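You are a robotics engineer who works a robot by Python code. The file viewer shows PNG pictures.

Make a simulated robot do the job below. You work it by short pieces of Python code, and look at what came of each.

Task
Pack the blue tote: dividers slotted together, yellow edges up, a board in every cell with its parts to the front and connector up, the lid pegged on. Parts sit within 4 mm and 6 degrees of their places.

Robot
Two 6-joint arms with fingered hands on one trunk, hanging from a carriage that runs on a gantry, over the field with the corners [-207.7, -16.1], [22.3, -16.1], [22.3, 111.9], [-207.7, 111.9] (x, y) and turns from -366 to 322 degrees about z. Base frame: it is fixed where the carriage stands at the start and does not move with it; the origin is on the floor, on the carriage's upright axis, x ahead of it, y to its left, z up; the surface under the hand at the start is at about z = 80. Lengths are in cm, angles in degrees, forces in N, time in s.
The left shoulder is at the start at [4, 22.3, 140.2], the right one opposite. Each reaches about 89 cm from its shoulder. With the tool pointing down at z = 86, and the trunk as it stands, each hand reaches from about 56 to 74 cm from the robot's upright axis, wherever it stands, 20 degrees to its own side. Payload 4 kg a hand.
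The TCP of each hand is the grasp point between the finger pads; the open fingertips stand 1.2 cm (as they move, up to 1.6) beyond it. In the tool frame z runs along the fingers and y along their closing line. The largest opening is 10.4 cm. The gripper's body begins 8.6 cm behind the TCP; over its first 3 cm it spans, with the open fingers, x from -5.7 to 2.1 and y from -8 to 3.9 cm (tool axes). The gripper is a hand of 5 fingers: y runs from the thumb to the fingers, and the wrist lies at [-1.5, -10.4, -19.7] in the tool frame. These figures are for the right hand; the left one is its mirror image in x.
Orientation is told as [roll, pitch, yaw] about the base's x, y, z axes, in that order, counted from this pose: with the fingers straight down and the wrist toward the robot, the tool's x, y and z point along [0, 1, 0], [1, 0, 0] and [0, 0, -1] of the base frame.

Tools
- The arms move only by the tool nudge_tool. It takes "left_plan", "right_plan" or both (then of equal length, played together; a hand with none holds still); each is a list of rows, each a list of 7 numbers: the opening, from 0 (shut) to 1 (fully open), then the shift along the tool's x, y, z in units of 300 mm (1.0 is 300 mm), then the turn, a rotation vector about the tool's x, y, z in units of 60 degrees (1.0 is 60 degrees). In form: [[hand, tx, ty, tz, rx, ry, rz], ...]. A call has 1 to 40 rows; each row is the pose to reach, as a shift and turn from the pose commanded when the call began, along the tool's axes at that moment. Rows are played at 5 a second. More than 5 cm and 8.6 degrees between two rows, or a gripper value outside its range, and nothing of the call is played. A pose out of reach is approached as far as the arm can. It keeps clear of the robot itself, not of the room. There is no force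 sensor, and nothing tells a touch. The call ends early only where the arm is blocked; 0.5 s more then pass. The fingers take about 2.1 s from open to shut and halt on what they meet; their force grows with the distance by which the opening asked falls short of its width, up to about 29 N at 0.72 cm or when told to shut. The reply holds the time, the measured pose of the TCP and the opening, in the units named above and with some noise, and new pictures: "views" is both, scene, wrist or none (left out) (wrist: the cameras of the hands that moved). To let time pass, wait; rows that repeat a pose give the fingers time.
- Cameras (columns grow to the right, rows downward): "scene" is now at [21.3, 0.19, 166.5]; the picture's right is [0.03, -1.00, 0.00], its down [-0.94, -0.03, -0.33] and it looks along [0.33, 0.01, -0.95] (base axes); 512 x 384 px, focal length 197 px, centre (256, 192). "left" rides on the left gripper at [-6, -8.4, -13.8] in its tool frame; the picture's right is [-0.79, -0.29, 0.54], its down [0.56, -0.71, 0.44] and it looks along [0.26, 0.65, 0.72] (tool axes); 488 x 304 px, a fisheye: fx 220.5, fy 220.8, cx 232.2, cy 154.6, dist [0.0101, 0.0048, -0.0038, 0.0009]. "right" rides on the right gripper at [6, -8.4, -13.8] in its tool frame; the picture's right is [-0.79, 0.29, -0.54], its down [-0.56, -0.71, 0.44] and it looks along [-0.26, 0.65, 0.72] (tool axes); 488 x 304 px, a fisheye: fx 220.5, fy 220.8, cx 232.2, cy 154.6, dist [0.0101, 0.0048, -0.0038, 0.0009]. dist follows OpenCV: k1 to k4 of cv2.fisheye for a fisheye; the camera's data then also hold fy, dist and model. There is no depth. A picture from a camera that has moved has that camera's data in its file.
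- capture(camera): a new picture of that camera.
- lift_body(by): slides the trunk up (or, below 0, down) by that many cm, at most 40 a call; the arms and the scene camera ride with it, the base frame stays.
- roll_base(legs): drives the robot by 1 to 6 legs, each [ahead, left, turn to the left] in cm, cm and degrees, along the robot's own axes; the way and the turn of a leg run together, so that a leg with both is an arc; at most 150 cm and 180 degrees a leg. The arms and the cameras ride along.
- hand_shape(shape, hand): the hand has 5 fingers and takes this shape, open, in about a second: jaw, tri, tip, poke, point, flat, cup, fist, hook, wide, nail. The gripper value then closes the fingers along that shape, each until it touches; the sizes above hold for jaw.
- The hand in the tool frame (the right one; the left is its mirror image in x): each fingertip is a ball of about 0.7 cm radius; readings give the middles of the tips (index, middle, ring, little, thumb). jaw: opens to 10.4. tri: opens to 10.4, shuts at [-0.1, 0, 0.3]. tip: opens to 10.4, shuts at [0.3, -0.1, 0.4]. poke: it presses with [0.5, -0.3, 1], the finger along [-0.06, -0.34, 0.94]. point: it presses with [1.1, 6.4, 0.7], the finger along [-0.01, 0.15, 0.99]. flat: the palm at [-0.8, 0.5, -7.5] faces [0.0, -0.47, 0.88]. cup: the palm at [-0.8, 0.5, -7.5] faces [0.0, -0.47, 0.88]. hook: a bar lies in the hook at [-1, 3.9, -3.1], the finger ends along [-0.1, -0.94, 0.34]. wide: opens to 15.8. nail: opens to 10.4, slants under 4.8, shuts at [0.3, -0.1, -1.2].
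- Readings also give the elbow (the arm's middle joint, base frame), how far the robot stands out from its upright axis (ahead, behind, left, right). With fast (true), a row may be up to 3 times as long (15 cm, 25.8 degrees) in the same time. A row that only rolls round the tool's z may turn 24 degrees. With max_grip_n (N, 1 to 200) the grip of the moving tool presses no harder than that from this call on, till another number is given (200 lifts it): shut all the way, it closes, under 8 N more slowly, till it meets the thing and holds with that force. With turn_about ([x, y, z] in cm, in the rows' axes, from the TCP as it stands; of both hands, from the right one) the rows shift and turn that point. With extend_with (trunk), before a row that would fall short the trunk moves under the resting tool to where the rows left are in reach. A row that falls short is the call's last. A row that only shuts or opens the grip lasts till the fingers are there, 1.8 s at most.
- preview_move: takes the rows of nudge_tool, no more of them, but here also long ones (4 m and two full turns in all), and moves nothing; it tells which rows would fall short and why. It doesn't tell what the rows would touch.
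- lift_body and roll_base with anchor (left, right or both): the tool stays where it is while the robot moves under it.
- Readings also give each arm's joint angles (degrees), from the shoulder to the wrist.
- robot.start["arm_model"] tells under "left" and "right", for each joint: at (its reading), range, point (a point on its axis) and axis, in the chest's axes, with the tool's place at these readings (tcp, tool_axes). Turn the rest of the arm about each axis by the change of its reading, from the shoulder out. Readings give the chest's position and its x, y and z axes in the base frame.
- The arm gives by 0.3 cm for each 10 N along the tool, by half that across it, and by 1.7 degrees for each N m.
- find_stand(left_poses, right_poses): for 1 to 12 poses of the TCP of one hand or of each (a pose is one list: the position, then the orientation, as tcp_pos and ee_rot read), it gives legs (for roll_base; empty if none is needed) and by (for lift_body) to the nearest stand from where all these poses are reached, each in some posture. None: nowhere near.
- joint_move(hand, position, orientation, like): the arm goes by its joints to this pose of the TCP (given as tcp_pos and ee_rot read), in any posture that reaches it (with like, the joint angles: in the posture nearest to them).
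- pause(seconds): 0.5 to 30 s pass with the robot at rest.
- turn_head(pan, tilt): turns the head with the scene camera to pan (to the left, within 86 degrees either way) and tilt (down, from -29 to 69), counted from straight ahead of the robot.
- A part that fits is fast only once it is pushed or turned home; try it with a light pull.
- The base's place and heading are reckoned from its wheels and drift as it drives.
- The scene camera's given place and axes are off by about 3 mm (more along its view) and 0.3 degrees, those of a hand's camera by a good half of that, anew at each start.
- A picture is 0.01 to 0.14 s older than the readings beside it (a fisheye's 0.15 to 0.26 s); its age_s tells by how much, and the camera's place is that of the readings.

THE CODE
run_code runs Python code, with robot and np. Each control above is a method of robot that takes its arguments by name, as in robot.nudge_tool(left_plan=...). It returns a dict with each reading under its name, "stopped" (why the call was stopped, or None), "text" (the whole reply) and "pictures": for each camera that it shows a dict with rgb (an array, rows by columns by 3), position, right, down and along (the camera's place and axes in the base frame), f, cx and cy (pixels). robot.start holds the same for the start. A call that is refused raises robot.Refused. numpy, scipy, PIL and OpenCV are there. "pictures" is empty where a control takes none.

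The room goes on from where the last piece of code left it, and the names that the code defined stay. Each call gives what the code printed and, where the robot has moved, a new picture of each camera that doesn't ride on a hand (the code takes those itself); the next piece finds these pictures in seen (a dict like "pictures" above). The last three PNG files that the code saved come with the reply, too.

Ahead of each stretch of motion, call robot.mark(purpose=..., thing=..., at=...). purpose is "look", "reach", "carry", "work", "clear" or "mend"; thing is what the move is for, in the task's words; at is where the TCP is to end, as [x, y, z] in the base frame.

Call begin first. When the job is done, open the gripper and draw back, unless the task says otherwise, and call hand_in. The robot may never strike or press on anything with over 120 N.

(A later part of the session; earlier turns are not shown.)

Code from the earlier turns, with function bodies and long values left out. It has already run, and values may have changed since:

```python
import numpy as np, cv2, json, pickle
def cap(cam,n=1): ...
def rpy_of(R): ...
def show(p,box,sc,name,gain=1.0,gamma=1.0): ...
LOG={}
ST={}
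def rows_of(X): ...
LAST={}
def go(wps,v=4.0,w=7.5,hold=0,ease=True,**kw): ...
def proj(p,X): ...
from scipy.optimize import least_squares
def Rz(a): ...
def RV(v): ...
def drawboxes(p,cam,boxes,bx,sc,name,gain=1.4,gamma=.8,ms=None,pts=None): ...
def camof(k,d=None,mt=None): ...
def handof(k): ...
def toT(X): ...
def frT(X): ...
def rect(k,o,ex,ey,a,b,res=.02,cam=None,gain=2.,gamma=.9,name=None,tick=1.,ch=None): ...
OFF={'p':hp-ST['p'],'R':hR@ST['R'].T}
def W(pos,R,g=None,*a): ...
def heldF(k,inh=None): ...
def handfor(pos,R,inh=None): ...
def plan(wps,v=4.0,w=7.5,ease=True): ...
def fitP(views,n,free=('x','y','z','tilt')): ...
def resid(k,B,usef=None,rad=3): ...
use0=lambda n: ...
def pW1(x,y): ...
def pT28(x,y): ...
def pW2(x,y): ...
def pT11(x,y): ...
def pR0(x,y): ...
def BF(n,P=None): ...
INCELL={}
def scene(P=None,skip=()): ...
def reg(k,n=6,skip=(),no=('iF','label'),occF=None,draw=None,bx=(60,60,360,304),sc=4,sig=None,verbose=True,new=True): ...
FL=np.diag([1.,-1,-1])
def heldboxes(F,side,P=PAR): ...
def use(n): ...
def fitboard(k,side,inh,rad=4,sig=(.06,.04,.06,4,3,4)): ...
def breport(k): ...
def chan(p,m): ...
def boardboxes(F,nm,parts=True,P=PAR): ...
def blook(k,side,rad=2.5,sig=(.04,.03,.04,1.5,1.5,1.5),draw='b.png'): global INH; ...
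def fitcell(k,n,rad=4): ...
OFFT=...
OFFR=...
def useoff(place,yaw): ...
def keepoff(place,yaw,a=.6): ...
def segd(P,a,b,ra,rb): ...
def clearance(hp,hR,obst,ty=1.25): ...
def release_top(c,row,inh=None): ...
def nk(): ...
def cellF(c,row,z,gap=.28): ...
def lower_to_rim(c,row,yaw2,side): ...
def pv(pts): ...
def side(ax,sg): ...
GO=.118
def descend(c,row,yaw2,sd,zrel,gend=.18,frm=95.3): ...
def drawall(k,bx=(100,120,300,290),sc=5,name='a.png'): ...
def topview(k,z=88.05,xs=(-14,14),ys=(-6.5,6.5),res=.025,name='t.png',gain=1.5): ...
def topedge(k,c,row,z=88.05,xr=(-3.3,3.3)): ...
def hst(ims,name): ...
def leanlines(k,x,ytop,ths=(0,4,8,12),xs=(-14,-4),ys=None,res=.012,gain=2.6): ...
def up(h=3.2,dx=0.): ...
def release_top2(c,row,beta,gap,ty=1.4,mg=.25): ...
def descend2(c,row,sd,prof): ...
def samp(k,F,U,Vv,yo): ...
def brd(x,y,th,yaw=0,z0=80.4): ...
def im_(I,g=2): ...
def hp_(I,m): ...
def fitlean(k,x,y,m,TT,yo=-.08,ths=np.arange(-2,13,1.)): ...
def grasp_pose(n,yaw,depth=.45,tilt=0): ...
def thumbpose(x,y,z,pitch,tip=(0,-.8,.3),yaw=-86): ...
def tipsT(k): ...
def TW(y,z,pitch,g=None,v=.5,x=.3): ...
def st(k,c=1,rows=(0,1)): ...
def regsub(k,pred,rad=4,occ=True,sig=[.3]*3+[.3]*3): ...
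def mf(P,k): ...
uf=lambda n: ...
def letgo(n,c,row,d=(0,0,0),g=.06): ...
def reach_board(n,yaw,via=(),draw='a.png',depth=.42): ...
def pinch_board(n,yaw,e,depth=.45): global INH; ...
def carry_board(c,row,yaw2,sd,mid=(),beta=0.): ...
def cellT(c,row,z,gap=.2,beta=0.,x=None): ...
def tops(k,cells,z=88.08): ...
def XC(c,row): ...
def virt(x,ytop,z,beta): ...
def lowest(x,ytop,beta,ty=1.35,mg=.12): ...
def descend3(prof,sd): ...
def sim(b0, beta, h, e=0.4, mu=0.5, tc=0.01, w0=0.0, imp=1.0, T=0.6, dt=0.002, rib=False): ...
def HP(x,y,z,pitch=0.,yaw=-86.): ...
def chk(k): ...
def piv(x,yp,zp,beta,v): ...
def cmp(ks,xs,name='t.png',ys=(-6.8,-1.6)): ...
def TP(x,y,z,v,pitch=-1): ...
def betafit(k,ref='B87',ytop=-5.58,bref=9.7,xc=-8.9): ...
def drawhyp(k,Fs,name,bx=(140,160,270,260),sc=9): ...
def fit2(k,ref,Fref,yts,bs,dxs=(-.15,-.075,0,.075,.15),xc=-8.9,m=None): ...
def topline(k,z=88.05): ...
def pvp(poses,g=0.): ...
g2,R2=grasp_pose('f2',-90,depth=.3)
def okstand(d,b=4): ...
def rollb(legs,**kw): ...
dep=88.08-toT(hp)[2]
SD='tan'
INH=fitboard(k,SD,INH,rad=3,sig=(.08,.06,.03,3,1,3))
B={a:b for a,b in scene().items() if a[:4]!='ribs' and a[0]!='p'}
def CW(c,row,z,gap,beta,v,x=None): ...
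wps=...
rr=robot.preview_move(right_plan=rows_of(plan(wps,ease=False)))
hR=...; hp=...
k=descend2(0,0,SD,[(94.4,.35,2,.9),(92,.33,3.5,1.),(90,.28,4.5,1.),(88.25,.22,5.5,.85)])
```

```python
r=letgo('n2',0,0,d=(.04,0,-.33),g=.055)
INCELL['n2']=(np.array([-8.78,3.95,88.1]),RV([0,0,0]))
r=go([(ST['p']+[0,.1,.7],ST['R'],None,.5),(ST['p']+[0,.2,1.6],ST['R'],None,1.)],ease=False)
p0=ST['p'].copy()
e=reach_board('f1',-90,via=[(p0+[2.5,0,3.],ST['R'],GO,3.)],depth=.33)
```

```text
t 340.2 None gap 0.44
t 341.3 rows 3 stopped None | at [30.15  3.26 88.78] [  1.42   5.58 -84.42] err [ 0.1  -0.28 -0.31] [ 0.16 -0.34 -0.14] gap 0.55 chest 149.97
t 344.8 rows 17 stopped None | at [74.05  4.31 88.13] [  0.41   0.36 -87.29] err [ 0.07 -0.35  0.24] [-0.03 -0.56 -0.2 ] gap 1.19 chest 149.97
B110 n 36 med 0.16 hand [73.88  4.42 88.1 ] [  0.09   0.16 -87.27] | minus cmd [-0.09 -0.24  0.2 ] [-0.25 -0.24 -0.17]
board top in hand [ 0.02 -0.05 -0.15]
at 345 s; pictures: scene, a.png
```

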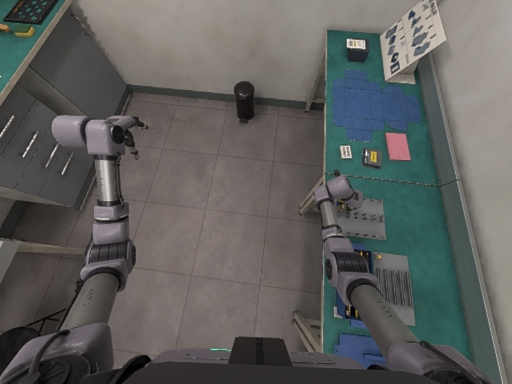

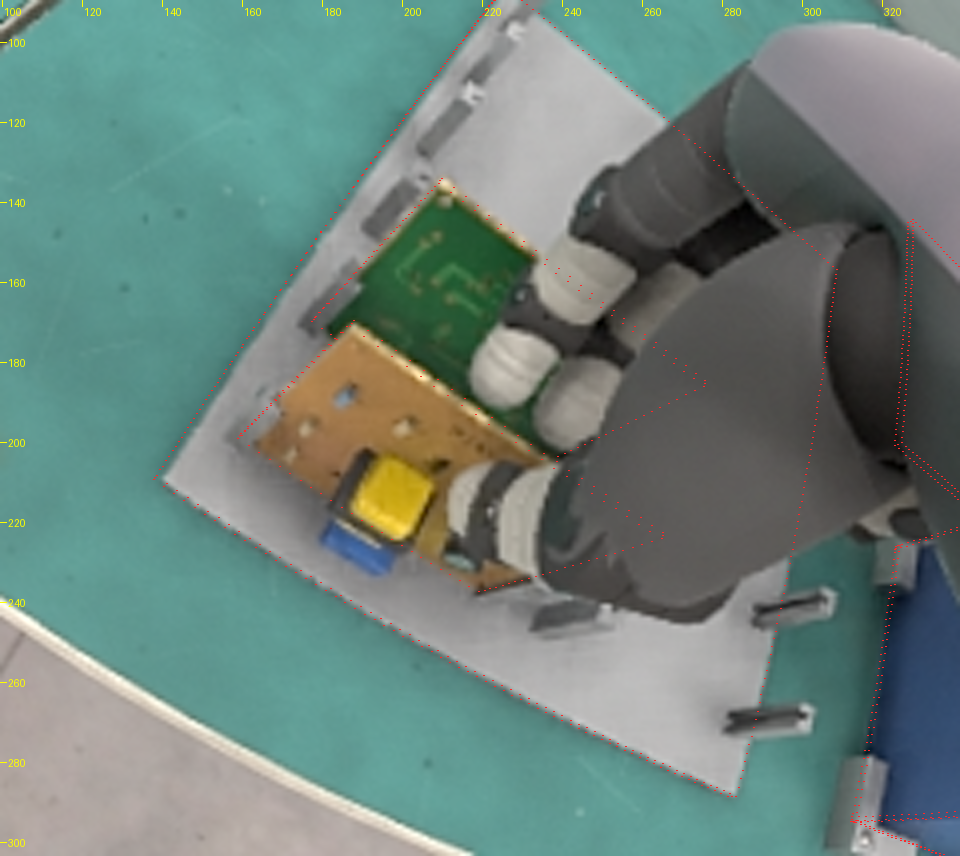

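```python
SD=pinch_board('f1',-90,e,depth=.34); print(SD,LAST['r']['right_fingertips'])
OFFT['tote',-90]=np.array([.17,-.28,0.]); OFFR['tote',-90]=RV([-.15,-.2,-.05])
t_=np.array(LAST['r']['right_fingertips']); assert t_[1,1]-t_[4,1]>.7
k=carry_board(0,1,-90,SD); tops(k,[(0,0),(0,2),(0,3),(1,1),(1,0)])
```

```text
t 346.5 rows 3 stopped None | at [74.04  4.29 87.82] [  0.37   0.34 -87.21] err [ 0.05 -0.36  0.12] [-0.05 -0.51 -0.11] gap 0.0 chest 149.97
tan [[0.59, 0.45, 0.42], [-1.06, 0.55, 0.31], [-2.55, -0.71, -6.31], [-4.18, -0.87, -6.87], [-0.03, -0.59, 0.11]]
t 350.5 rows 19 stopped None | at [29.67  0.56 96.94] [  0.16  -3.09 -85.33] err [-0.24 -0.35  0.07] [-0.02 -0.49 -0.24] gap 0.0 chest 149.97
B111 n 537 med 0.17 hand [29.86  0.62 97.  ] [  0.1   -3.11 -85.18] | minus cmd [-0.05 -0.29  0.14] [-0.05 -0.43 -0.09]
held: n 40 med 0.36 d [-0.06 -0.03  0.08  1.18  2.09  2.13] +- [0.03 0.03 0.05 0.34 0.4  0.46]
top [-9.1   0.82 97.41]  bot+ [-5.48  1.12 89.65]  bot- [-13.21   0.84  89.89]  rot [1.32 1.83 2.12]
inh [ 0.06 -0.03 -0.41] [ 4.42  2.08 -2.64]
[(0, 0, 12, 3.64, 'lean -3.9'), (0, 3, 8, -4.57, 'lean 2.3'), (1, 1, 13, 1.16, 'lean 0.5'), (1, 0, 16, 4.06, 'lean 1.4')] camera [ -3.9  10.3 110.3]
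at 351 s; pictures: scene, b.png
```

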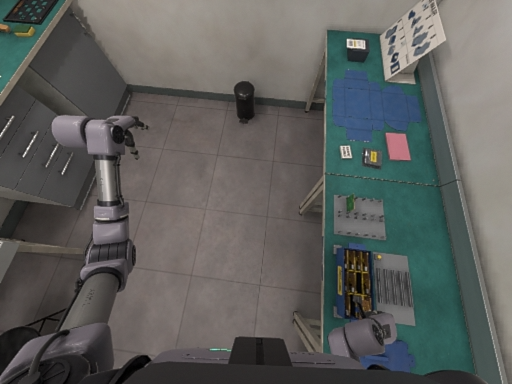

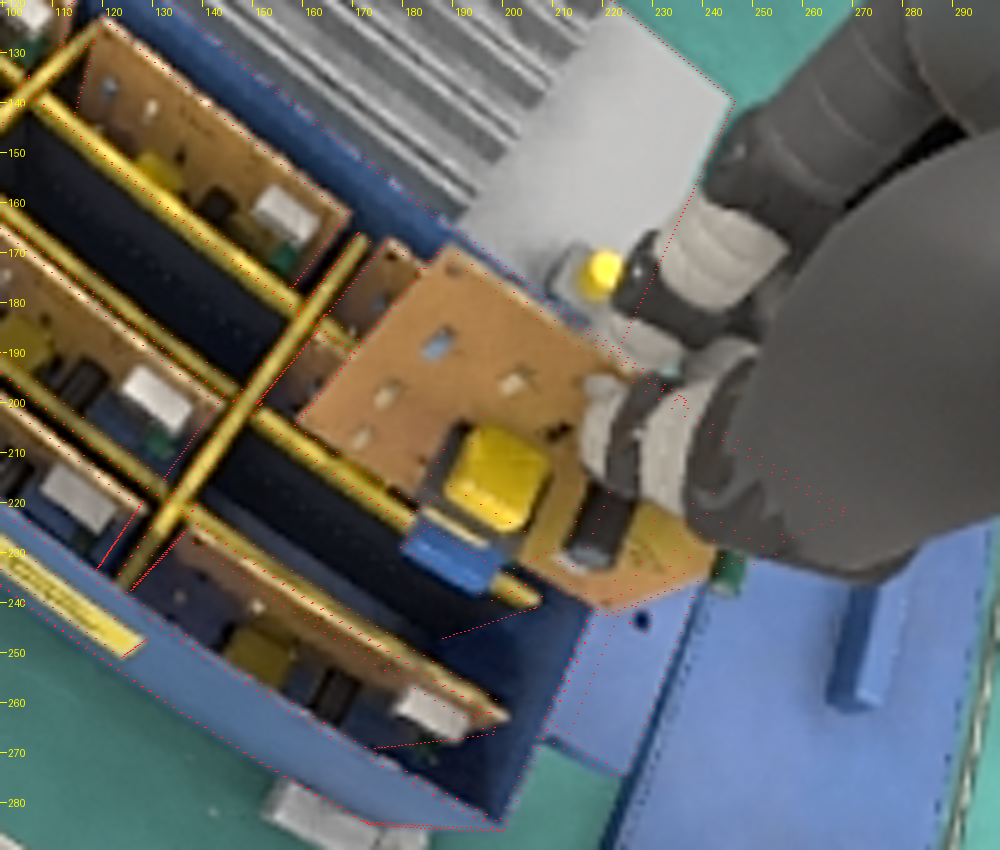

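```python
INCELL['n2']=(np.array([-8.8,3.64,88.08]),RV([3.9,0,0])); INCELL['n4']=(np.array([-8.85,-4.6,88.1]),RV([-2,0,0]))
k=nk(); blook(k,SD,rad=2,sig=(.06,.04,.06,2,2,2),draw=None); cmp([k],(-14,0),ys=(-6.5,6.2))
for b,g in((0,0),(-1,0),(-1.5,0),(-2,0),(-1,-.05)):
    F=cellT(0,1,88.05,g,b); hp,hR=handfor(*F); print(b,g,toT(F[0]),toT(hp),'thumb',[round(clearance(hp,hR,[frT([-8.8,3.56,88.08])],ty=ty),2) for ty in(.6,1.0)],'fing',[round(clearance(hp,hR,[frT([-8.8,-1.58,88.1])],ty=ty),2) for ty in(.6,1.0)])
```

```text
B112 n 522 med 0.17 hand [29.86  0.64 97.01] [  0.09  -3.12 -85.22] | minus cmd [-0.05 -0.28  0.14] [-0.05 -0.42 -0.13]
held: n 39 med 0.21 d [-0.03 -0.02  0.05  0.03 -0.3  -0.27] +- [0.02 0.03 0.04 0.29 0.35 0.43]
top [-9.12  0.81 97.47]  bot+ [-5.47  1.1  89.72]  bot- [-13.2    0.86  89.93]  rot [1.34 1.55 1.8 ]
inh [ 0.03 -0.   -0.46] [ 4.45  1.8  -2.93]
[array([ -3.89,  10.33, 110.34])]
0 0 [-8.85  1.13 88.05] [-8.86  1.09 87.59] thumb [np.float64(0.26), np.float64(-0.07)] fing [np.float64(-0.08), np.float64(-0.17)]
-1 0 [-8.85  1.19 88.05] [-8.86  1.15 87.59] thumb [np.float64(0.18), np.float64(-0.15)] fing [np.float64(-0.0), np.float64(-0.09)]
-1.5 0 [-8.85  1.23 88.05] [-8.86  1.17 87.59] thumb [np.float64(0.15), np.float64(-0.19)] fing [np.float64(0.04), np.float64(-0.05)]
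-2 0 [-8.85  1.26 88.05] [-8.86  1.2  87.59] thumb [np.float64(0.11), np.float64(-0.23)] fing [np.float64(0.08), np.float64(-0.01)]
-1 -0.05 [-8.85  1.24 88.05] [-8.86  1.2  87.59] thumb [np.float64(0.14), np.float64(-0.19)] fing [np.float64(0.03), np.float64(-0.06)]
at 351 s; pictures: t.png
```

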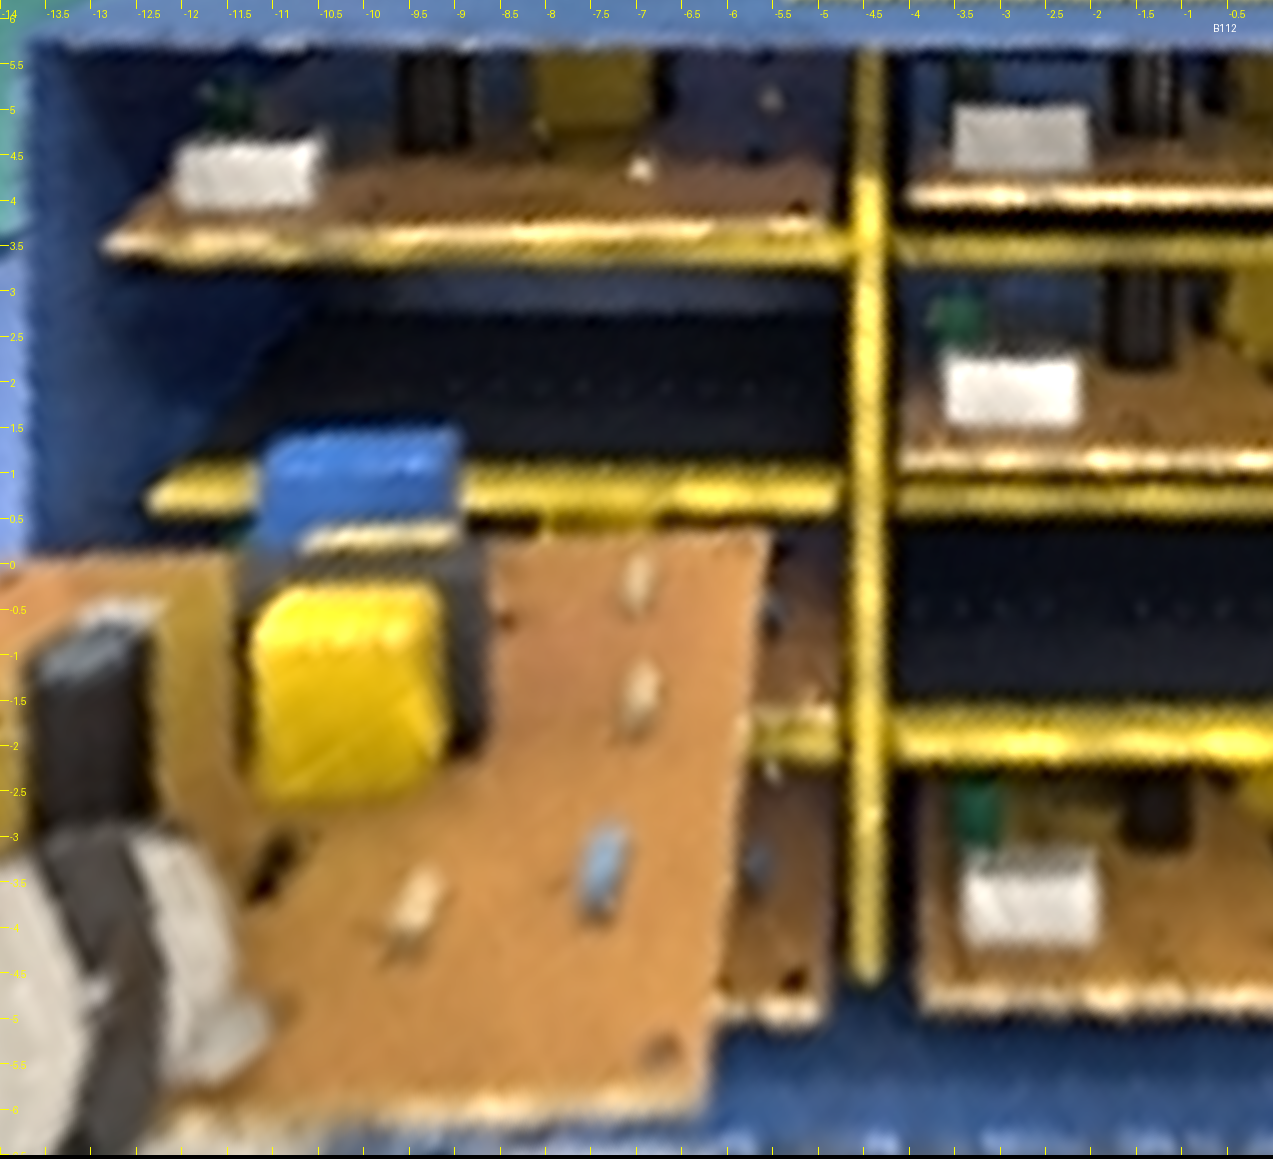

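```python
INCELL['n4']=(np.array([-8.85,-4.93,88.1]),RV([2.6,0,0]))
OFF['p']=np.array([.08,-.27,.08])
XC0=XC
def XC(c,row): return -8.78 if (c,row)==(0,1) else XC0(c,row)
k=descend2(0,1,SD,[(96.5,.25,0,.6),(94.4,.28,0,.9),(91.5,.3,0,1.),(89.8,.2,-1,1.),(88.4,.05,-2,.8)])
```

```text
t 353.4 rows 13 stopped None | at [30.19  0.78 89.43] [  1.48  -7.   -86.79] err [ 0.05 -0.5   1.56] [-0.52 -0.45  0.16] gap 0.01 chest 150.1
B113 n 396 med 0.14 hand [30.15  0.91 89.57] [  1.58  -6.89 -86.58] | minus cmd [ 0.01 -0.37  1.71] [-0.4  -0.55  0.39]
top [-8.85  1.11 90.02]  bot+ [-4.96  0.83 82.39]  bot- [-12.7    0.76  82.37]  rot [-2.35 -0.13  0.52]
target top [-8.78  1.21 88.4 ] bottom [-8.78  0.94 80.75]
at 353 s; pictures: scene, b.png
```

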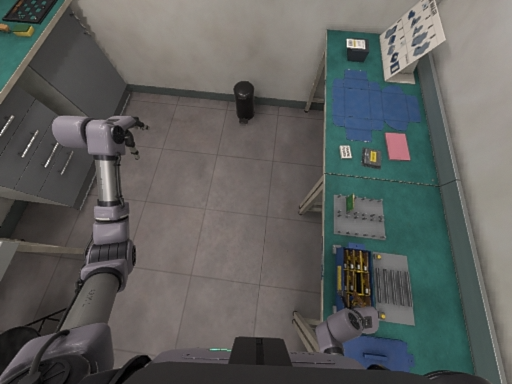

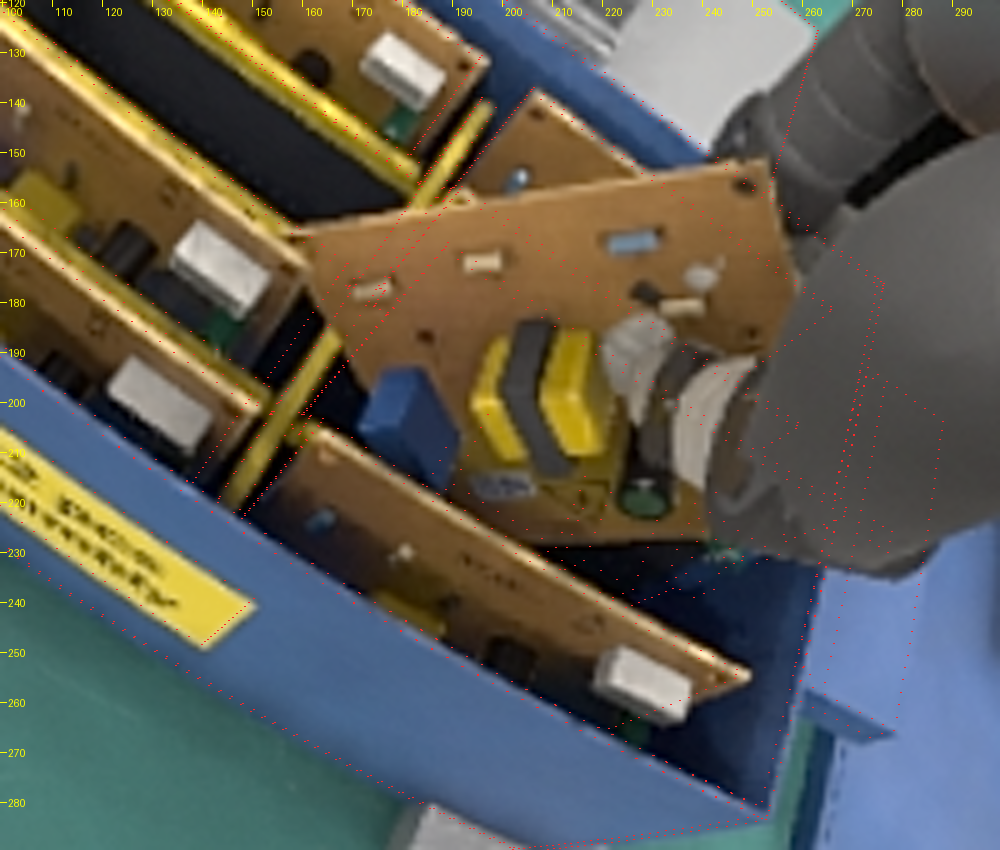

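```python
show(LOG['B113'],(110,110,330,290),6,'a.png',gain=1.9)
print(LOG['B113']['tips'],tipsT('B113'))
print(LAST['r']['text'][:1500])
p=cap('scene',8); show(p,(300,230,420,370),8,'b.png',gain=1.3)
```

```text
[[ 0.63  0.68  0.55]
 [-0.98  0.9   0.45]
 [-2.72 -0.53 -6.56]
 [-4.38 -0.69 -7.12]
 [-0.13  0.24 -0.27]] [[-8.17  0.35 89.12]
 [-9.77  0.04 89.2 ]
 [-8.99  0.84 89.86]]
time: 353.4
left_tcp_pos: [76.19, 87.22, 117.09]
left_ee_rot: [-0.2, 0.1, 5.3]
left_finger_gap: 10.41
left_shape: jaw
left_fingertips: [[-1.17, 5.81, 0.34], [0.98, 5.84, 0.38], [3.09, 6.0, -0.06], [5.52, 5.54, -1.8], [0.01, -5.93, 0.19]]
left_joint angles: [26.5, 25.9, 0.0, 93.9, 25.6, -83.1, 1.7]
left_elbow: [38.02, 78.69, 123.49]
right_tcp_pos: [30.15, 0.8, 89.5]
right_ee_rot: [1.5, -7.2, -86.8]
right_finger_gap: 0.01
right_shape: tri
right_fingertips: [[0.63, 0.68, 0.55], [-0.98, 0.9, 0.45], [-2.72, -0.53, -6.56], [-4.38, -0.69, -7.12], [-0.13, 0.24, -0.27]]
right_joint angles: [-51.4, 0.4, 0.0, 101.3, -51.1, -62.8, 122.8]
right_elbow: [2.36, 15.35, 126.12]
right joints allow a turn about the tool's z of: [70.0, -100.0]
trunk travel left (down, up): [-67.3, 12.7]
robot x, y, heading: [21.27, 39.38, 5.2]
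stands out: [66.8, 27.9, 48.6, 43.8]
chest position: [21.16, 39.56, 150.1]
chest axes: [[0.9957, 0.0931, -0.0007], [-0.0931, 0.9957, -0.0011], [0.0006, 0.0012, 1.0]]
head pan, tilt: [2.0, 70.9]
at 353 s; pictures: a.png, b.png
```

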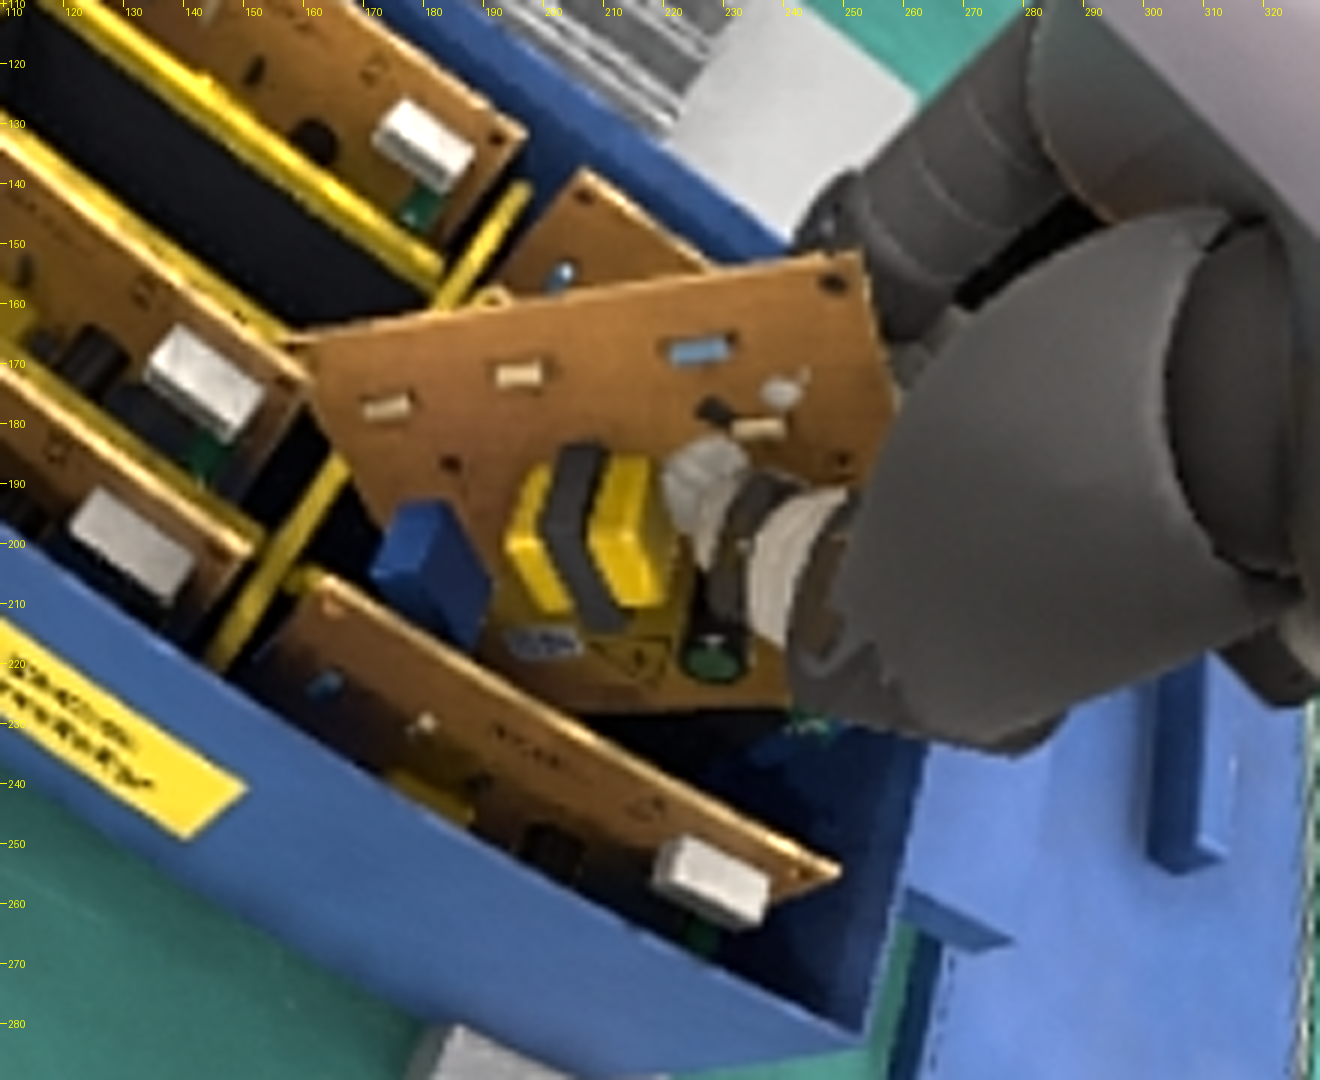

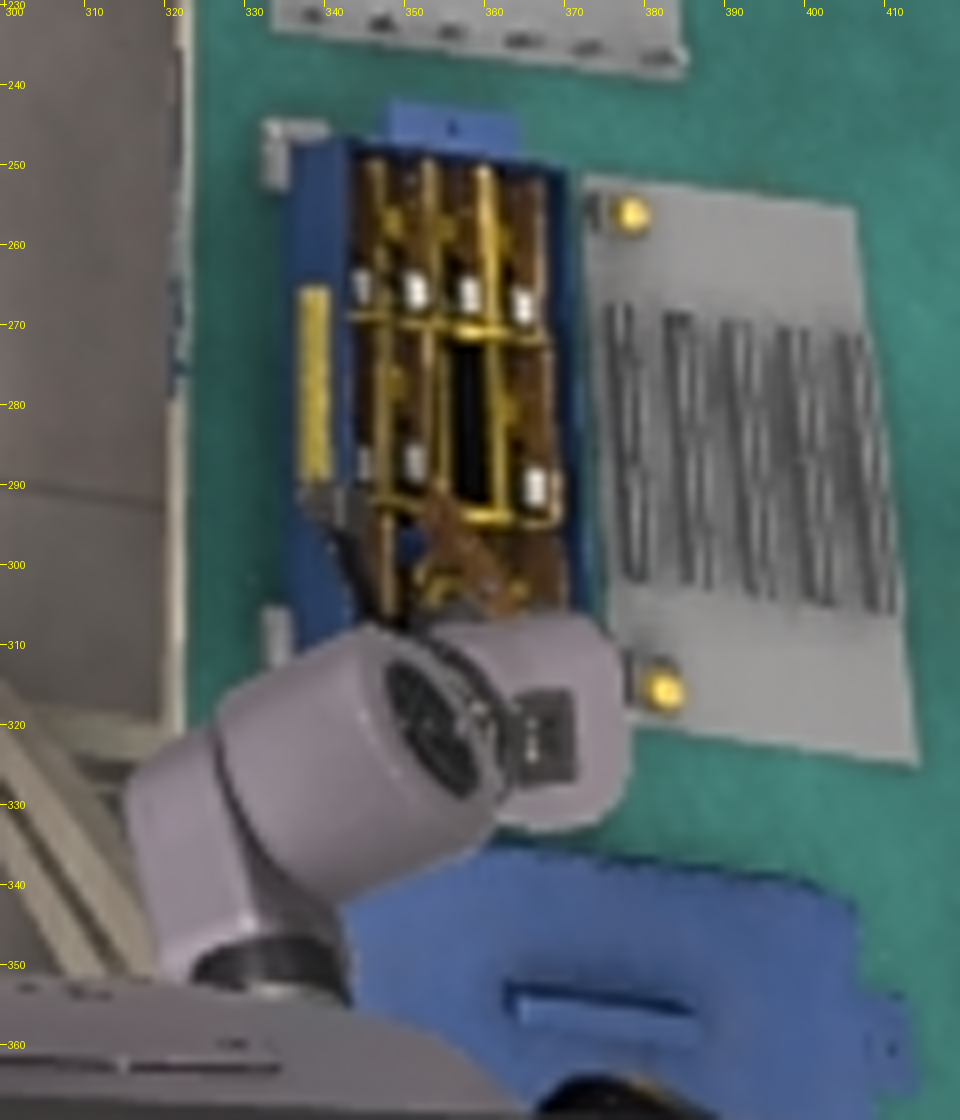

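```python
F=heldF('B112')
im,I,s,t=rect('B112',F[0]+F[1]@[0,.08,0],F[1][:,0],F[1][:,2],(-4.5,4.5),(-8.2,.6),res=.01,gain=1.5,name='a.png')
cam=camof('B113')
def res(q):
    R=RV(q[3:]); o=frT(q[:3])
    P=lambda a: proj(cam,o+R@np.array(a))[0]
    e=[*(P([3.87,.08,-7.65])-[156.5,166.5]),*(P([3.87,.08,0])-[253,151.7])]
    # -x edge: points on it
    L=proj(cam,o+(R@np.c_[np.full(200,-3.87),np.full(200,.08),np.linspace(-7.65,0,200)].T).T)
    for uv in((205,228.3),(240,227.5)): e.append(np.min(np.linalg.norm(L-uv,axis=1)))
    L=proj(cam,o+(R@np.c_[np.linspace(-3.87,3.87,200),np.full(200,.08),np.full(200,-7.65)].T).T)
    for uv in((172,195),): e.append(np.min(np.linalg.norm(L-uv,axis=1)))
    L=proj(cam,o+(R@np.c_[np.linspace(-3.87,3.87,200),np.full(200,.08),np.full(200,0)].T).T)
    for uv in((258.5,174),): e.append(np.min(np.linalg.norm(L-uv,axis=1)))
    return np.array(e)
s=least_squares(res,[-10.5,.6,91.5,0,-40,0],diff_step=1e-3); print(s.x,s.fun)
Fb=(frT(s.x[:3]),RV(s.x[3:]))
for a in([3.87,0,0],[3.87,0,-7.65],[-3.87,0,-7.65],[-3.87,0,0]): print(a,toT(Fb[0]+Fb[1]@a))
drawhyp('B113',[Fb],'b.png',bx=(140,130,290,260),sc=8)
```

```text
[-10.65   0.14  91.48   9.79 -38.58  -0.08] [-0.06 -0.17 -0.06  0.12  0.42  0.39  0.06  0.04]
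[3.87, 0, 0] [-7.63 -0.07 93.88]
[3.87, 0, -7.65] [-2.88  1.13 88.  ]
[-3.87, 0, -7.65] [-8.93  1.56 83.2 ]
[-3.87, 0, 0] [-13.68   0.36  89.08]
at 353 s; pictures: a.png, b.png
```

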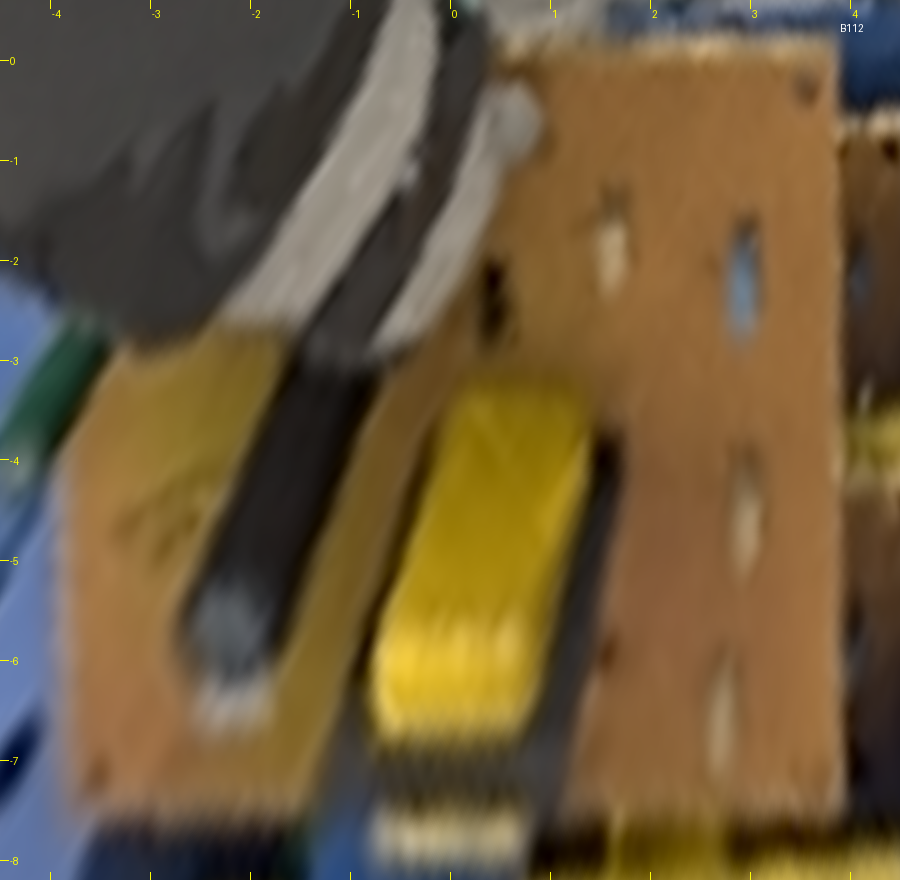

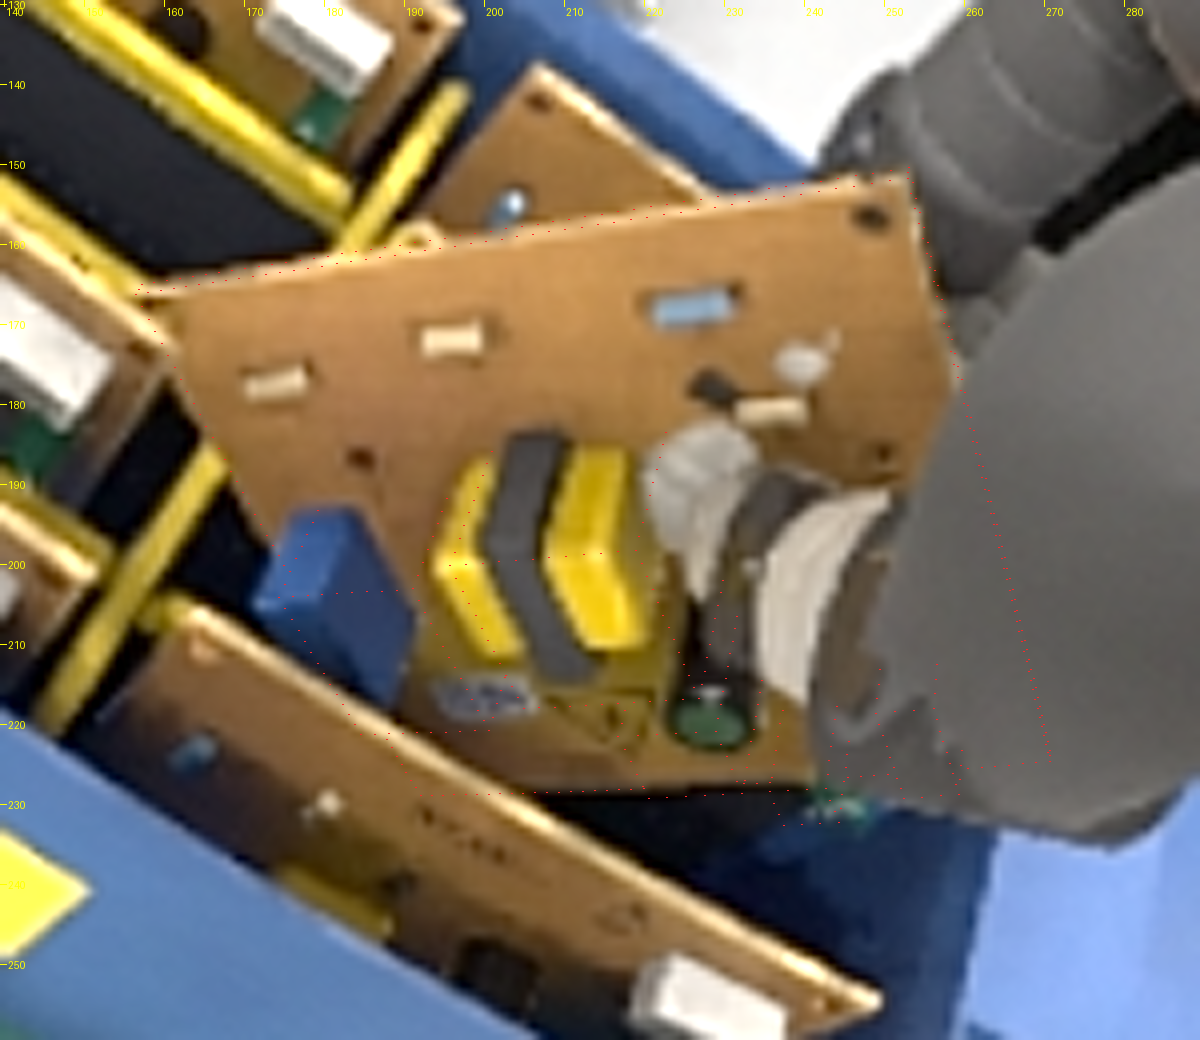

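```python
robot.mark(purpose='mend',thing='board',at=list(map(float,ST['p']+[0,0,1.9])))
r=go([(ST['p']+[0,0,1.9],ST['R'],None,1.)],hold=2,ease=False)
def occ_d(k): return (frT([-9,1,92]),np.eye(3))
k=nk(); reg(k,occF=heldF); print(toT(handof(k)[0]),tipsT(k),LOG[k]['tips'][[0,1,4]])
drawhyp(k,[Fb],'b.png',bx=(130,120,300,270),sc=7)
INHs=(np.array([.08,-.08,-.33]),FL@RV([3.2,0,-4.9]))
for th in (-38,-30):
  for d in [(0,0,0),(-8,0,0),(-15,0,0),(-25,-3,0)]:
    hp,hR=handfor(frT([-10.65,1.3,91.5]),RV([0,th,0]),inh=INHs)
    print(th,d,pvp([(ST['p']+[0,0,1],ST['R']),(hp-np.array(d),hR),(hp-np.array(d)+[1,0,4.5],hR)])[:200].replace('\n',' | '))
```

```text
t 354.3 rows 4 stopped None | at [30.25  0.97 89.75] [  1.41  -6.61 -86.78] err [ 0.11 -0.31 -0.02] [-0.13 -0.36  0.17] gap 0.0 chest 149.96
B114 n 391 med 0.15 hand [30.16  0.91 89.73] [  1.39  -6.55 -86.6 ] | minus cmd [ 0.02 -0.38 -0.04] [-0.07 -0.34  0.35]
[-8.86  1.05 89.73] [[-8.22  0.48 89.4 ]
 [-9.75  0.16 89.32]
 [-9.06  0.93 89.87]] [[ 0.59  0.56  0.41]
 [-0.96  0.78  0.48]
 [-0.21  0.12 -0.13]]
-38 (0, 0, 0) right hand would fall short: row 2, 3 (row 2: joint 6 at its end (1 is at the shoulder); short by 0.6 cm and 11.0 degrees; the last pose is in reach with the trunk moved by 5.0 cm; with extend_with th
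-38 (-8, 0, 0) right hand would fall short: row 2 (row 2: joint 6 at its end (1 is at the shoulder); short by 0.7 cm and 5.0 degrees; another posture of the arm reaches the last pose; with extend_with the robot look
-38 (-15, 0, 0) every row is in reach | right fingertips at the last pose, as now bent (base frame): [[45.3, 0.3, 95.8], [44.1, -0.1, 94.7], [38.3, 1.5, 99.1], [36.8, 1.5, 98.5], [44.4, 0.6, 95.6]]
-38 (-25, -3, 0) every row is in reach | right fingertips at the last pose, as now bent (base frame): [[55.3, 3.3, 95.8], [54.1, 2.9, 94.8], [48.3, 4.5, 99.2], [46.8, 4.6, 98.6], [54.4, 3.6, 95.7]]
-30 (0, 0, 0) right hand would fall short: row 2, 3 (row 2: joint 6 at its end (1 is at the shoulder); short by 0.3 cm and 3.0 degrees; the last pose is in reach with the trunk moved by 5.0 cm; with extend_with the
-30 (-8, 0, 0) every row is in reach | right fingertips at the last pose, as now bent (base frame): [[38.3, 0.3, 95.6], [37.0, -0.1, 94.7], [31.8, 1.5, 99.9], [30.2, 1.5, 99.5], [37.3, 0.6, 95.6]]
-30 (-15, 0, 0) every row is in reach | right fingertips at the last pose, as now bent (base frame): [[45.3, 0.2, 95.7], [44.0, -0.1, 94.8], [38.8, 1.5, 99.9], [37.2, 1.5, 99.5], [44.3, 0.6, 95.7]]
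-30 (-25, -3, 0) every row is in reach | right fingertips at the last pose, as now bent (base frame): [[55.3, 3.3, 95.7], [53.9, 2.9, 94.9], [48.8, 4.5, 100.0], [47.2, 4.5, 99.6], [54.3, 3.6, 95.7]]
at 354 s; pictures: scene, b.png
```

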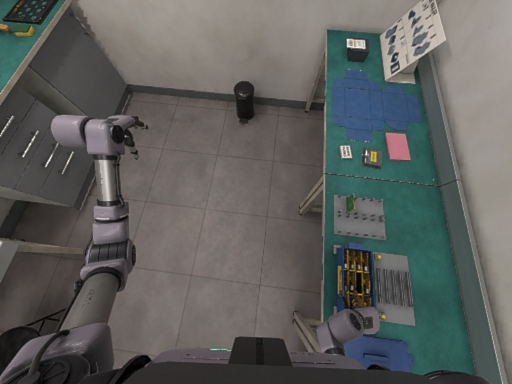

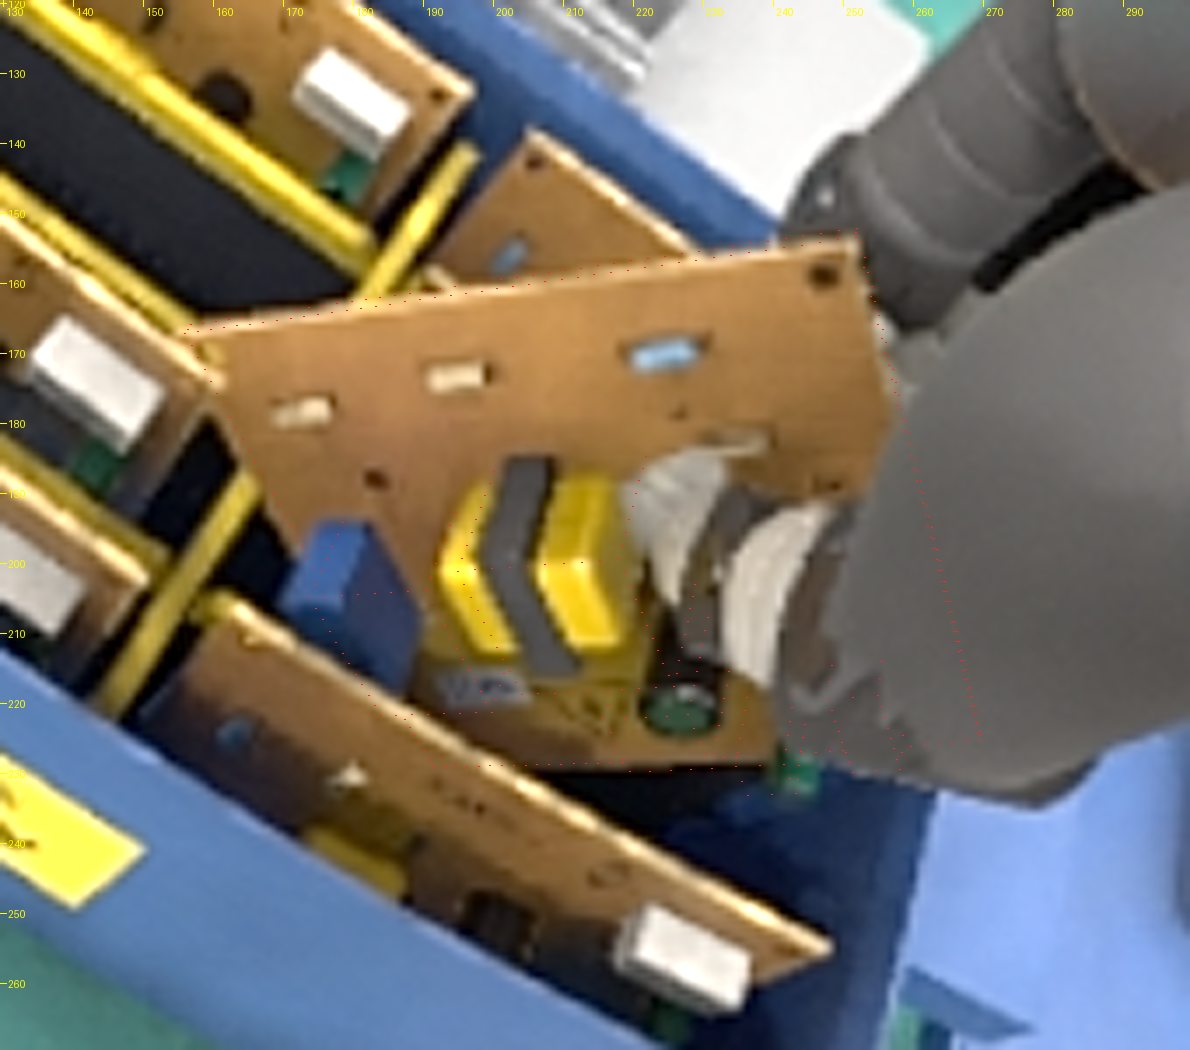

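```python
for d in [(0,0,-10),(0,0,-5),(0,0,5),(0,0,8),(0,0,11)]:
    hp,hR=handfor(frT([-10.65,1.3,91.5]),RV([0,-38,0]),inh=INHs); d=np.array(d)
    A=[handfor(*cellT(0,1,z,.2,b),inh=INHs) for z,b in ((96,0),(88.1,-2))]
    print(d,pvp([(ST['p']-d,ST['R']),(hp-d,hR),(hp-d+[1,0,4.5],hR)]+[(p-d,R) for p,R in A])[:260].replace('\n',' | '))
    print('   f2',pvp([(g2+[0,0,9]-d,R2),(g2-d,R2)])[:130].replace('\n',' | '))
```

```text
[  0   0 -10] right hand would fall short: row 2, 3, 4 (row 2: joint 1 at its end (1 is at the shoulder); short by 1.8 cm and 27.0 degrees; another posture of the arm reaches the last pose; with extend_with the robot looks for a place from which the rows are in reach) | right
   f2 every row is in reach | right fingertips at the last pose, as now bent (base frame): [[74.6, -0.5, 97.7], [73.0, -0.8, 97.6], [71.2,
[ 0  0 -5] right hand would fall short: row 2, 3, 4 (row 2: joint 1 at its end (1 is at the shoulder); short by 1.0 cm and 14.0 degrees; another posture of the arm reaches the last pose; with extend_with the robot looks for a place from which the rows are in reach) | right
   f2 every row is in reach | right fingertips at the last pose, as now bent (base frame): [[74.6, -0.6, 92.7], [73.0, -0.8, 92.6], [71.2,
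[0 0 5] right hand would fall short: row 2, 3, 4 (row 2: joint 6 at its end (1 is at the shoulder); short by 0.9 cm and 14.0 degrees; another posture of the arm reaches the last pose; with extend_with the robot looks for a place from which the rows are in reach) | right
   f2 every row is in reach | right fingertips at the last pose, as now bent (base frame): [[74.7, -0.6, 82.7], [73.1, -0.8, 82.6], [71.3,
[0 0 8] right hand would fall short: row 2, 3, 4 (row 2: joint 6 at its end (1 is at the shoulder); short by 1.0 cm and 16.0 degrees; another posture of the arm reaches the last pose; with extend_with the robot looks for a place from which the rows are in reach) | right
   f2 right hand would fall short: row 2 (row 2: joint 3 at its end (1 is at the shoulder); short by 2.4 cm and 0.0 degrees; the last po
[ 0  0 11] right hand would fall short: row 2, 3, 4 (row 2: joint 6 at its end (1 is at the shoulder); short by 1.2 cm and 20.0 degrees; another posture of the arm reaches the last pose; with extend_with the robot looks for a place from which the rows are in reach) | right
   f2 right hand would fall short: row 2 (row 2: joint 3 at its end (1 is at the shoulder); short by 5.7 cm and 0.0 degrees; the last po
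at 354 s; pictures: scene
```

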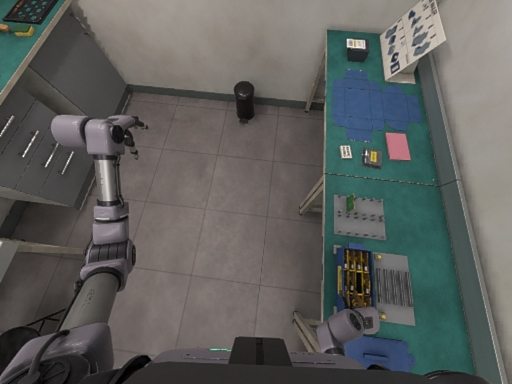

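```python
def fitdia(k,obs,x0):
    cam=camof(k); S=np.linspace(0,1,300)[:,None]; C=np.array([[3.87,.08,0],[3.87,.08,-7.65],[-3.87,.08,-7.65],[-3.87,.08,0]])
    def res(q):
        R=RV(q[3:]); o=frT(q[:3]); e=[]
        for kind,i,uv in obs:
            if kind=='c': e+=list(proj(cam,o+R@C[i])[0]-uv)
            elif kind=='p': e+=list(proj(cam,o+R@np.array(i))[0]-uv)
            else:
                L=proj(cam,o+(C[i]*(1-S)+C[(i+1)%4]*S)@R.T); j=np.argmin(np.linalg.norm(L-uv,axis=1)); j=min(max(j,1),298); t=L[j+1]-L[j-1]; t/=np.linalg.norm(t); d=np.array(uv)-L[j]; e.append(t[0]*d[1]-t[1]*d[0])
        return np.r_[e,(np.array(q)-x0)/[1,1,1,15,15,15]]
    s=least_squares(res,x0); F=(frT(s.x[:3]),RV(s.x[3:])); print(s.x,s.fun[:-6])
    print([toT(F[0]+F[1]@c) for c in C]); return F
F0=fitdia('B114',[('c',0,(251.7,153.5)),('e',0,(165,166)),('e',0,(200,161)),('e',2,(205,229.3)),('e',2,(237,228.3)),('e',1,(163,183)),('e',1,(171,197)),('e',3,(257,175))],np.array([-10.65,.14,91.48,9.8,-38.6,0]))
H0=(ST['p'].copy(),ST['R'].copy())
def dia(th,F0,dy=0,dyaw=0,dz=0):
    th0=np.degrees(np.arcsin(F0[1][2,0])); n=F0[1][:,1]
    Rn=RV(n*(th0-th)); R=Rz(dyaw)@Rn@F0[1]
    t=np.radians(th); a=8.67*np.cos(t)-2.19*np.sin(t); low=np.array([-4.63-a*np.cos(t),86.49-a*np.sin(t)])
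    c0=toT(F0[0]+F0[1]@[0,0,-3.8]); c=low+3.87*np.array([np.cos(t),np.sin(t)])+3.85*np.array([-np.sin(t),np.cos(t)])
    return frT([c[0],c0[1]+dy,c[1]+dz])-R@[0,0,-3.8],R
def handby(F,F0,H0): Rr=F[1]@F0[1].T; return F[0]+Rr@(H0[0]-F0[0]),Rr@H0[1]
th0=np.degrees(np.arcsin(F0[1][2,0])); print(th0,toT(dia(th0,F0)[0]),toT(F0[0]))
for th in(33,28):
    F=dia(th,F0,-.2,-2); H=handby(F,F0,H0); print(th,toT(H[0]),rpy_of(H[1]),[toT(F[0]+F[1]@c) for c in ([3.87,0,-7.65],[-3.87,0,-7.65],[-3.87,0,0])])
```

```text
[-10.6    0.26  91.55  10.05 -38.81   0.16] [-0.03  0.07 -0.03 -0.02 -0.14  0.14  0.06 -0.04 -0.03]
[array([-7.59,  0.13, 93.98]), array([-2.82,  1.38, 88.13]), array([-8.86,  1.8 , 83.3 ]), array([-13.62,   0.55,  89.15])]
38.58482673251161 [-10.6    0.26  91.45] [-10.6    0.26  91.55]
33 [-9.1   1.24 89.69] [ -4.5   -6.42 -87.39] [array([-3.23,  0.99, 87.47]), array([-9.69,  1.51, 83.24]), array([-13.9 ,   0.38,  89.53])]
28 [-9.3   1.23 89.81] [ -9.46  -6.26 -86.03] [array([-3.64,  1.06, 87.09]), array([-10.45,   1.48,  83.43]), array([-14.08,   0.31,  90.06])]
at 354 s; pictures: none, as the robot has not moved
```

```python
topview('B114',res=.018,z=88.08); tops('B114',[(1,1),(1,0),(0,0),(1,3),(2,1)]); print(topedge('B114',1,1,z=88.08).T)
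```

```text
[(1, 1, 16, 1.47, 'lean 5.3'), (1, 0, 16, 4.04, 'lean 1.1'), (0, 0, 11, 3.66, 'lean -3.7'), (1, 3, 16, -4.79, 'lean -0.8'), (2, 1, 16, 1.08, 'lean -0.6')] camera [ -3.7  11.3 102.6]
[[-3.1  -2.7  -2.3  -1.9  -1.5  -1.1  -0.7  -0.3   0.1   0.5   0.9   1.3   1.7   2.1   2.5   2.9 ]
 [ 0.54  0.54  0.54  0.52  0.5   0.52  0.5   0.5   0.48  0.48  0.48  0.46  0.46  0.46  0.44  0.42]]
at 354 s; pictures: t.png
```

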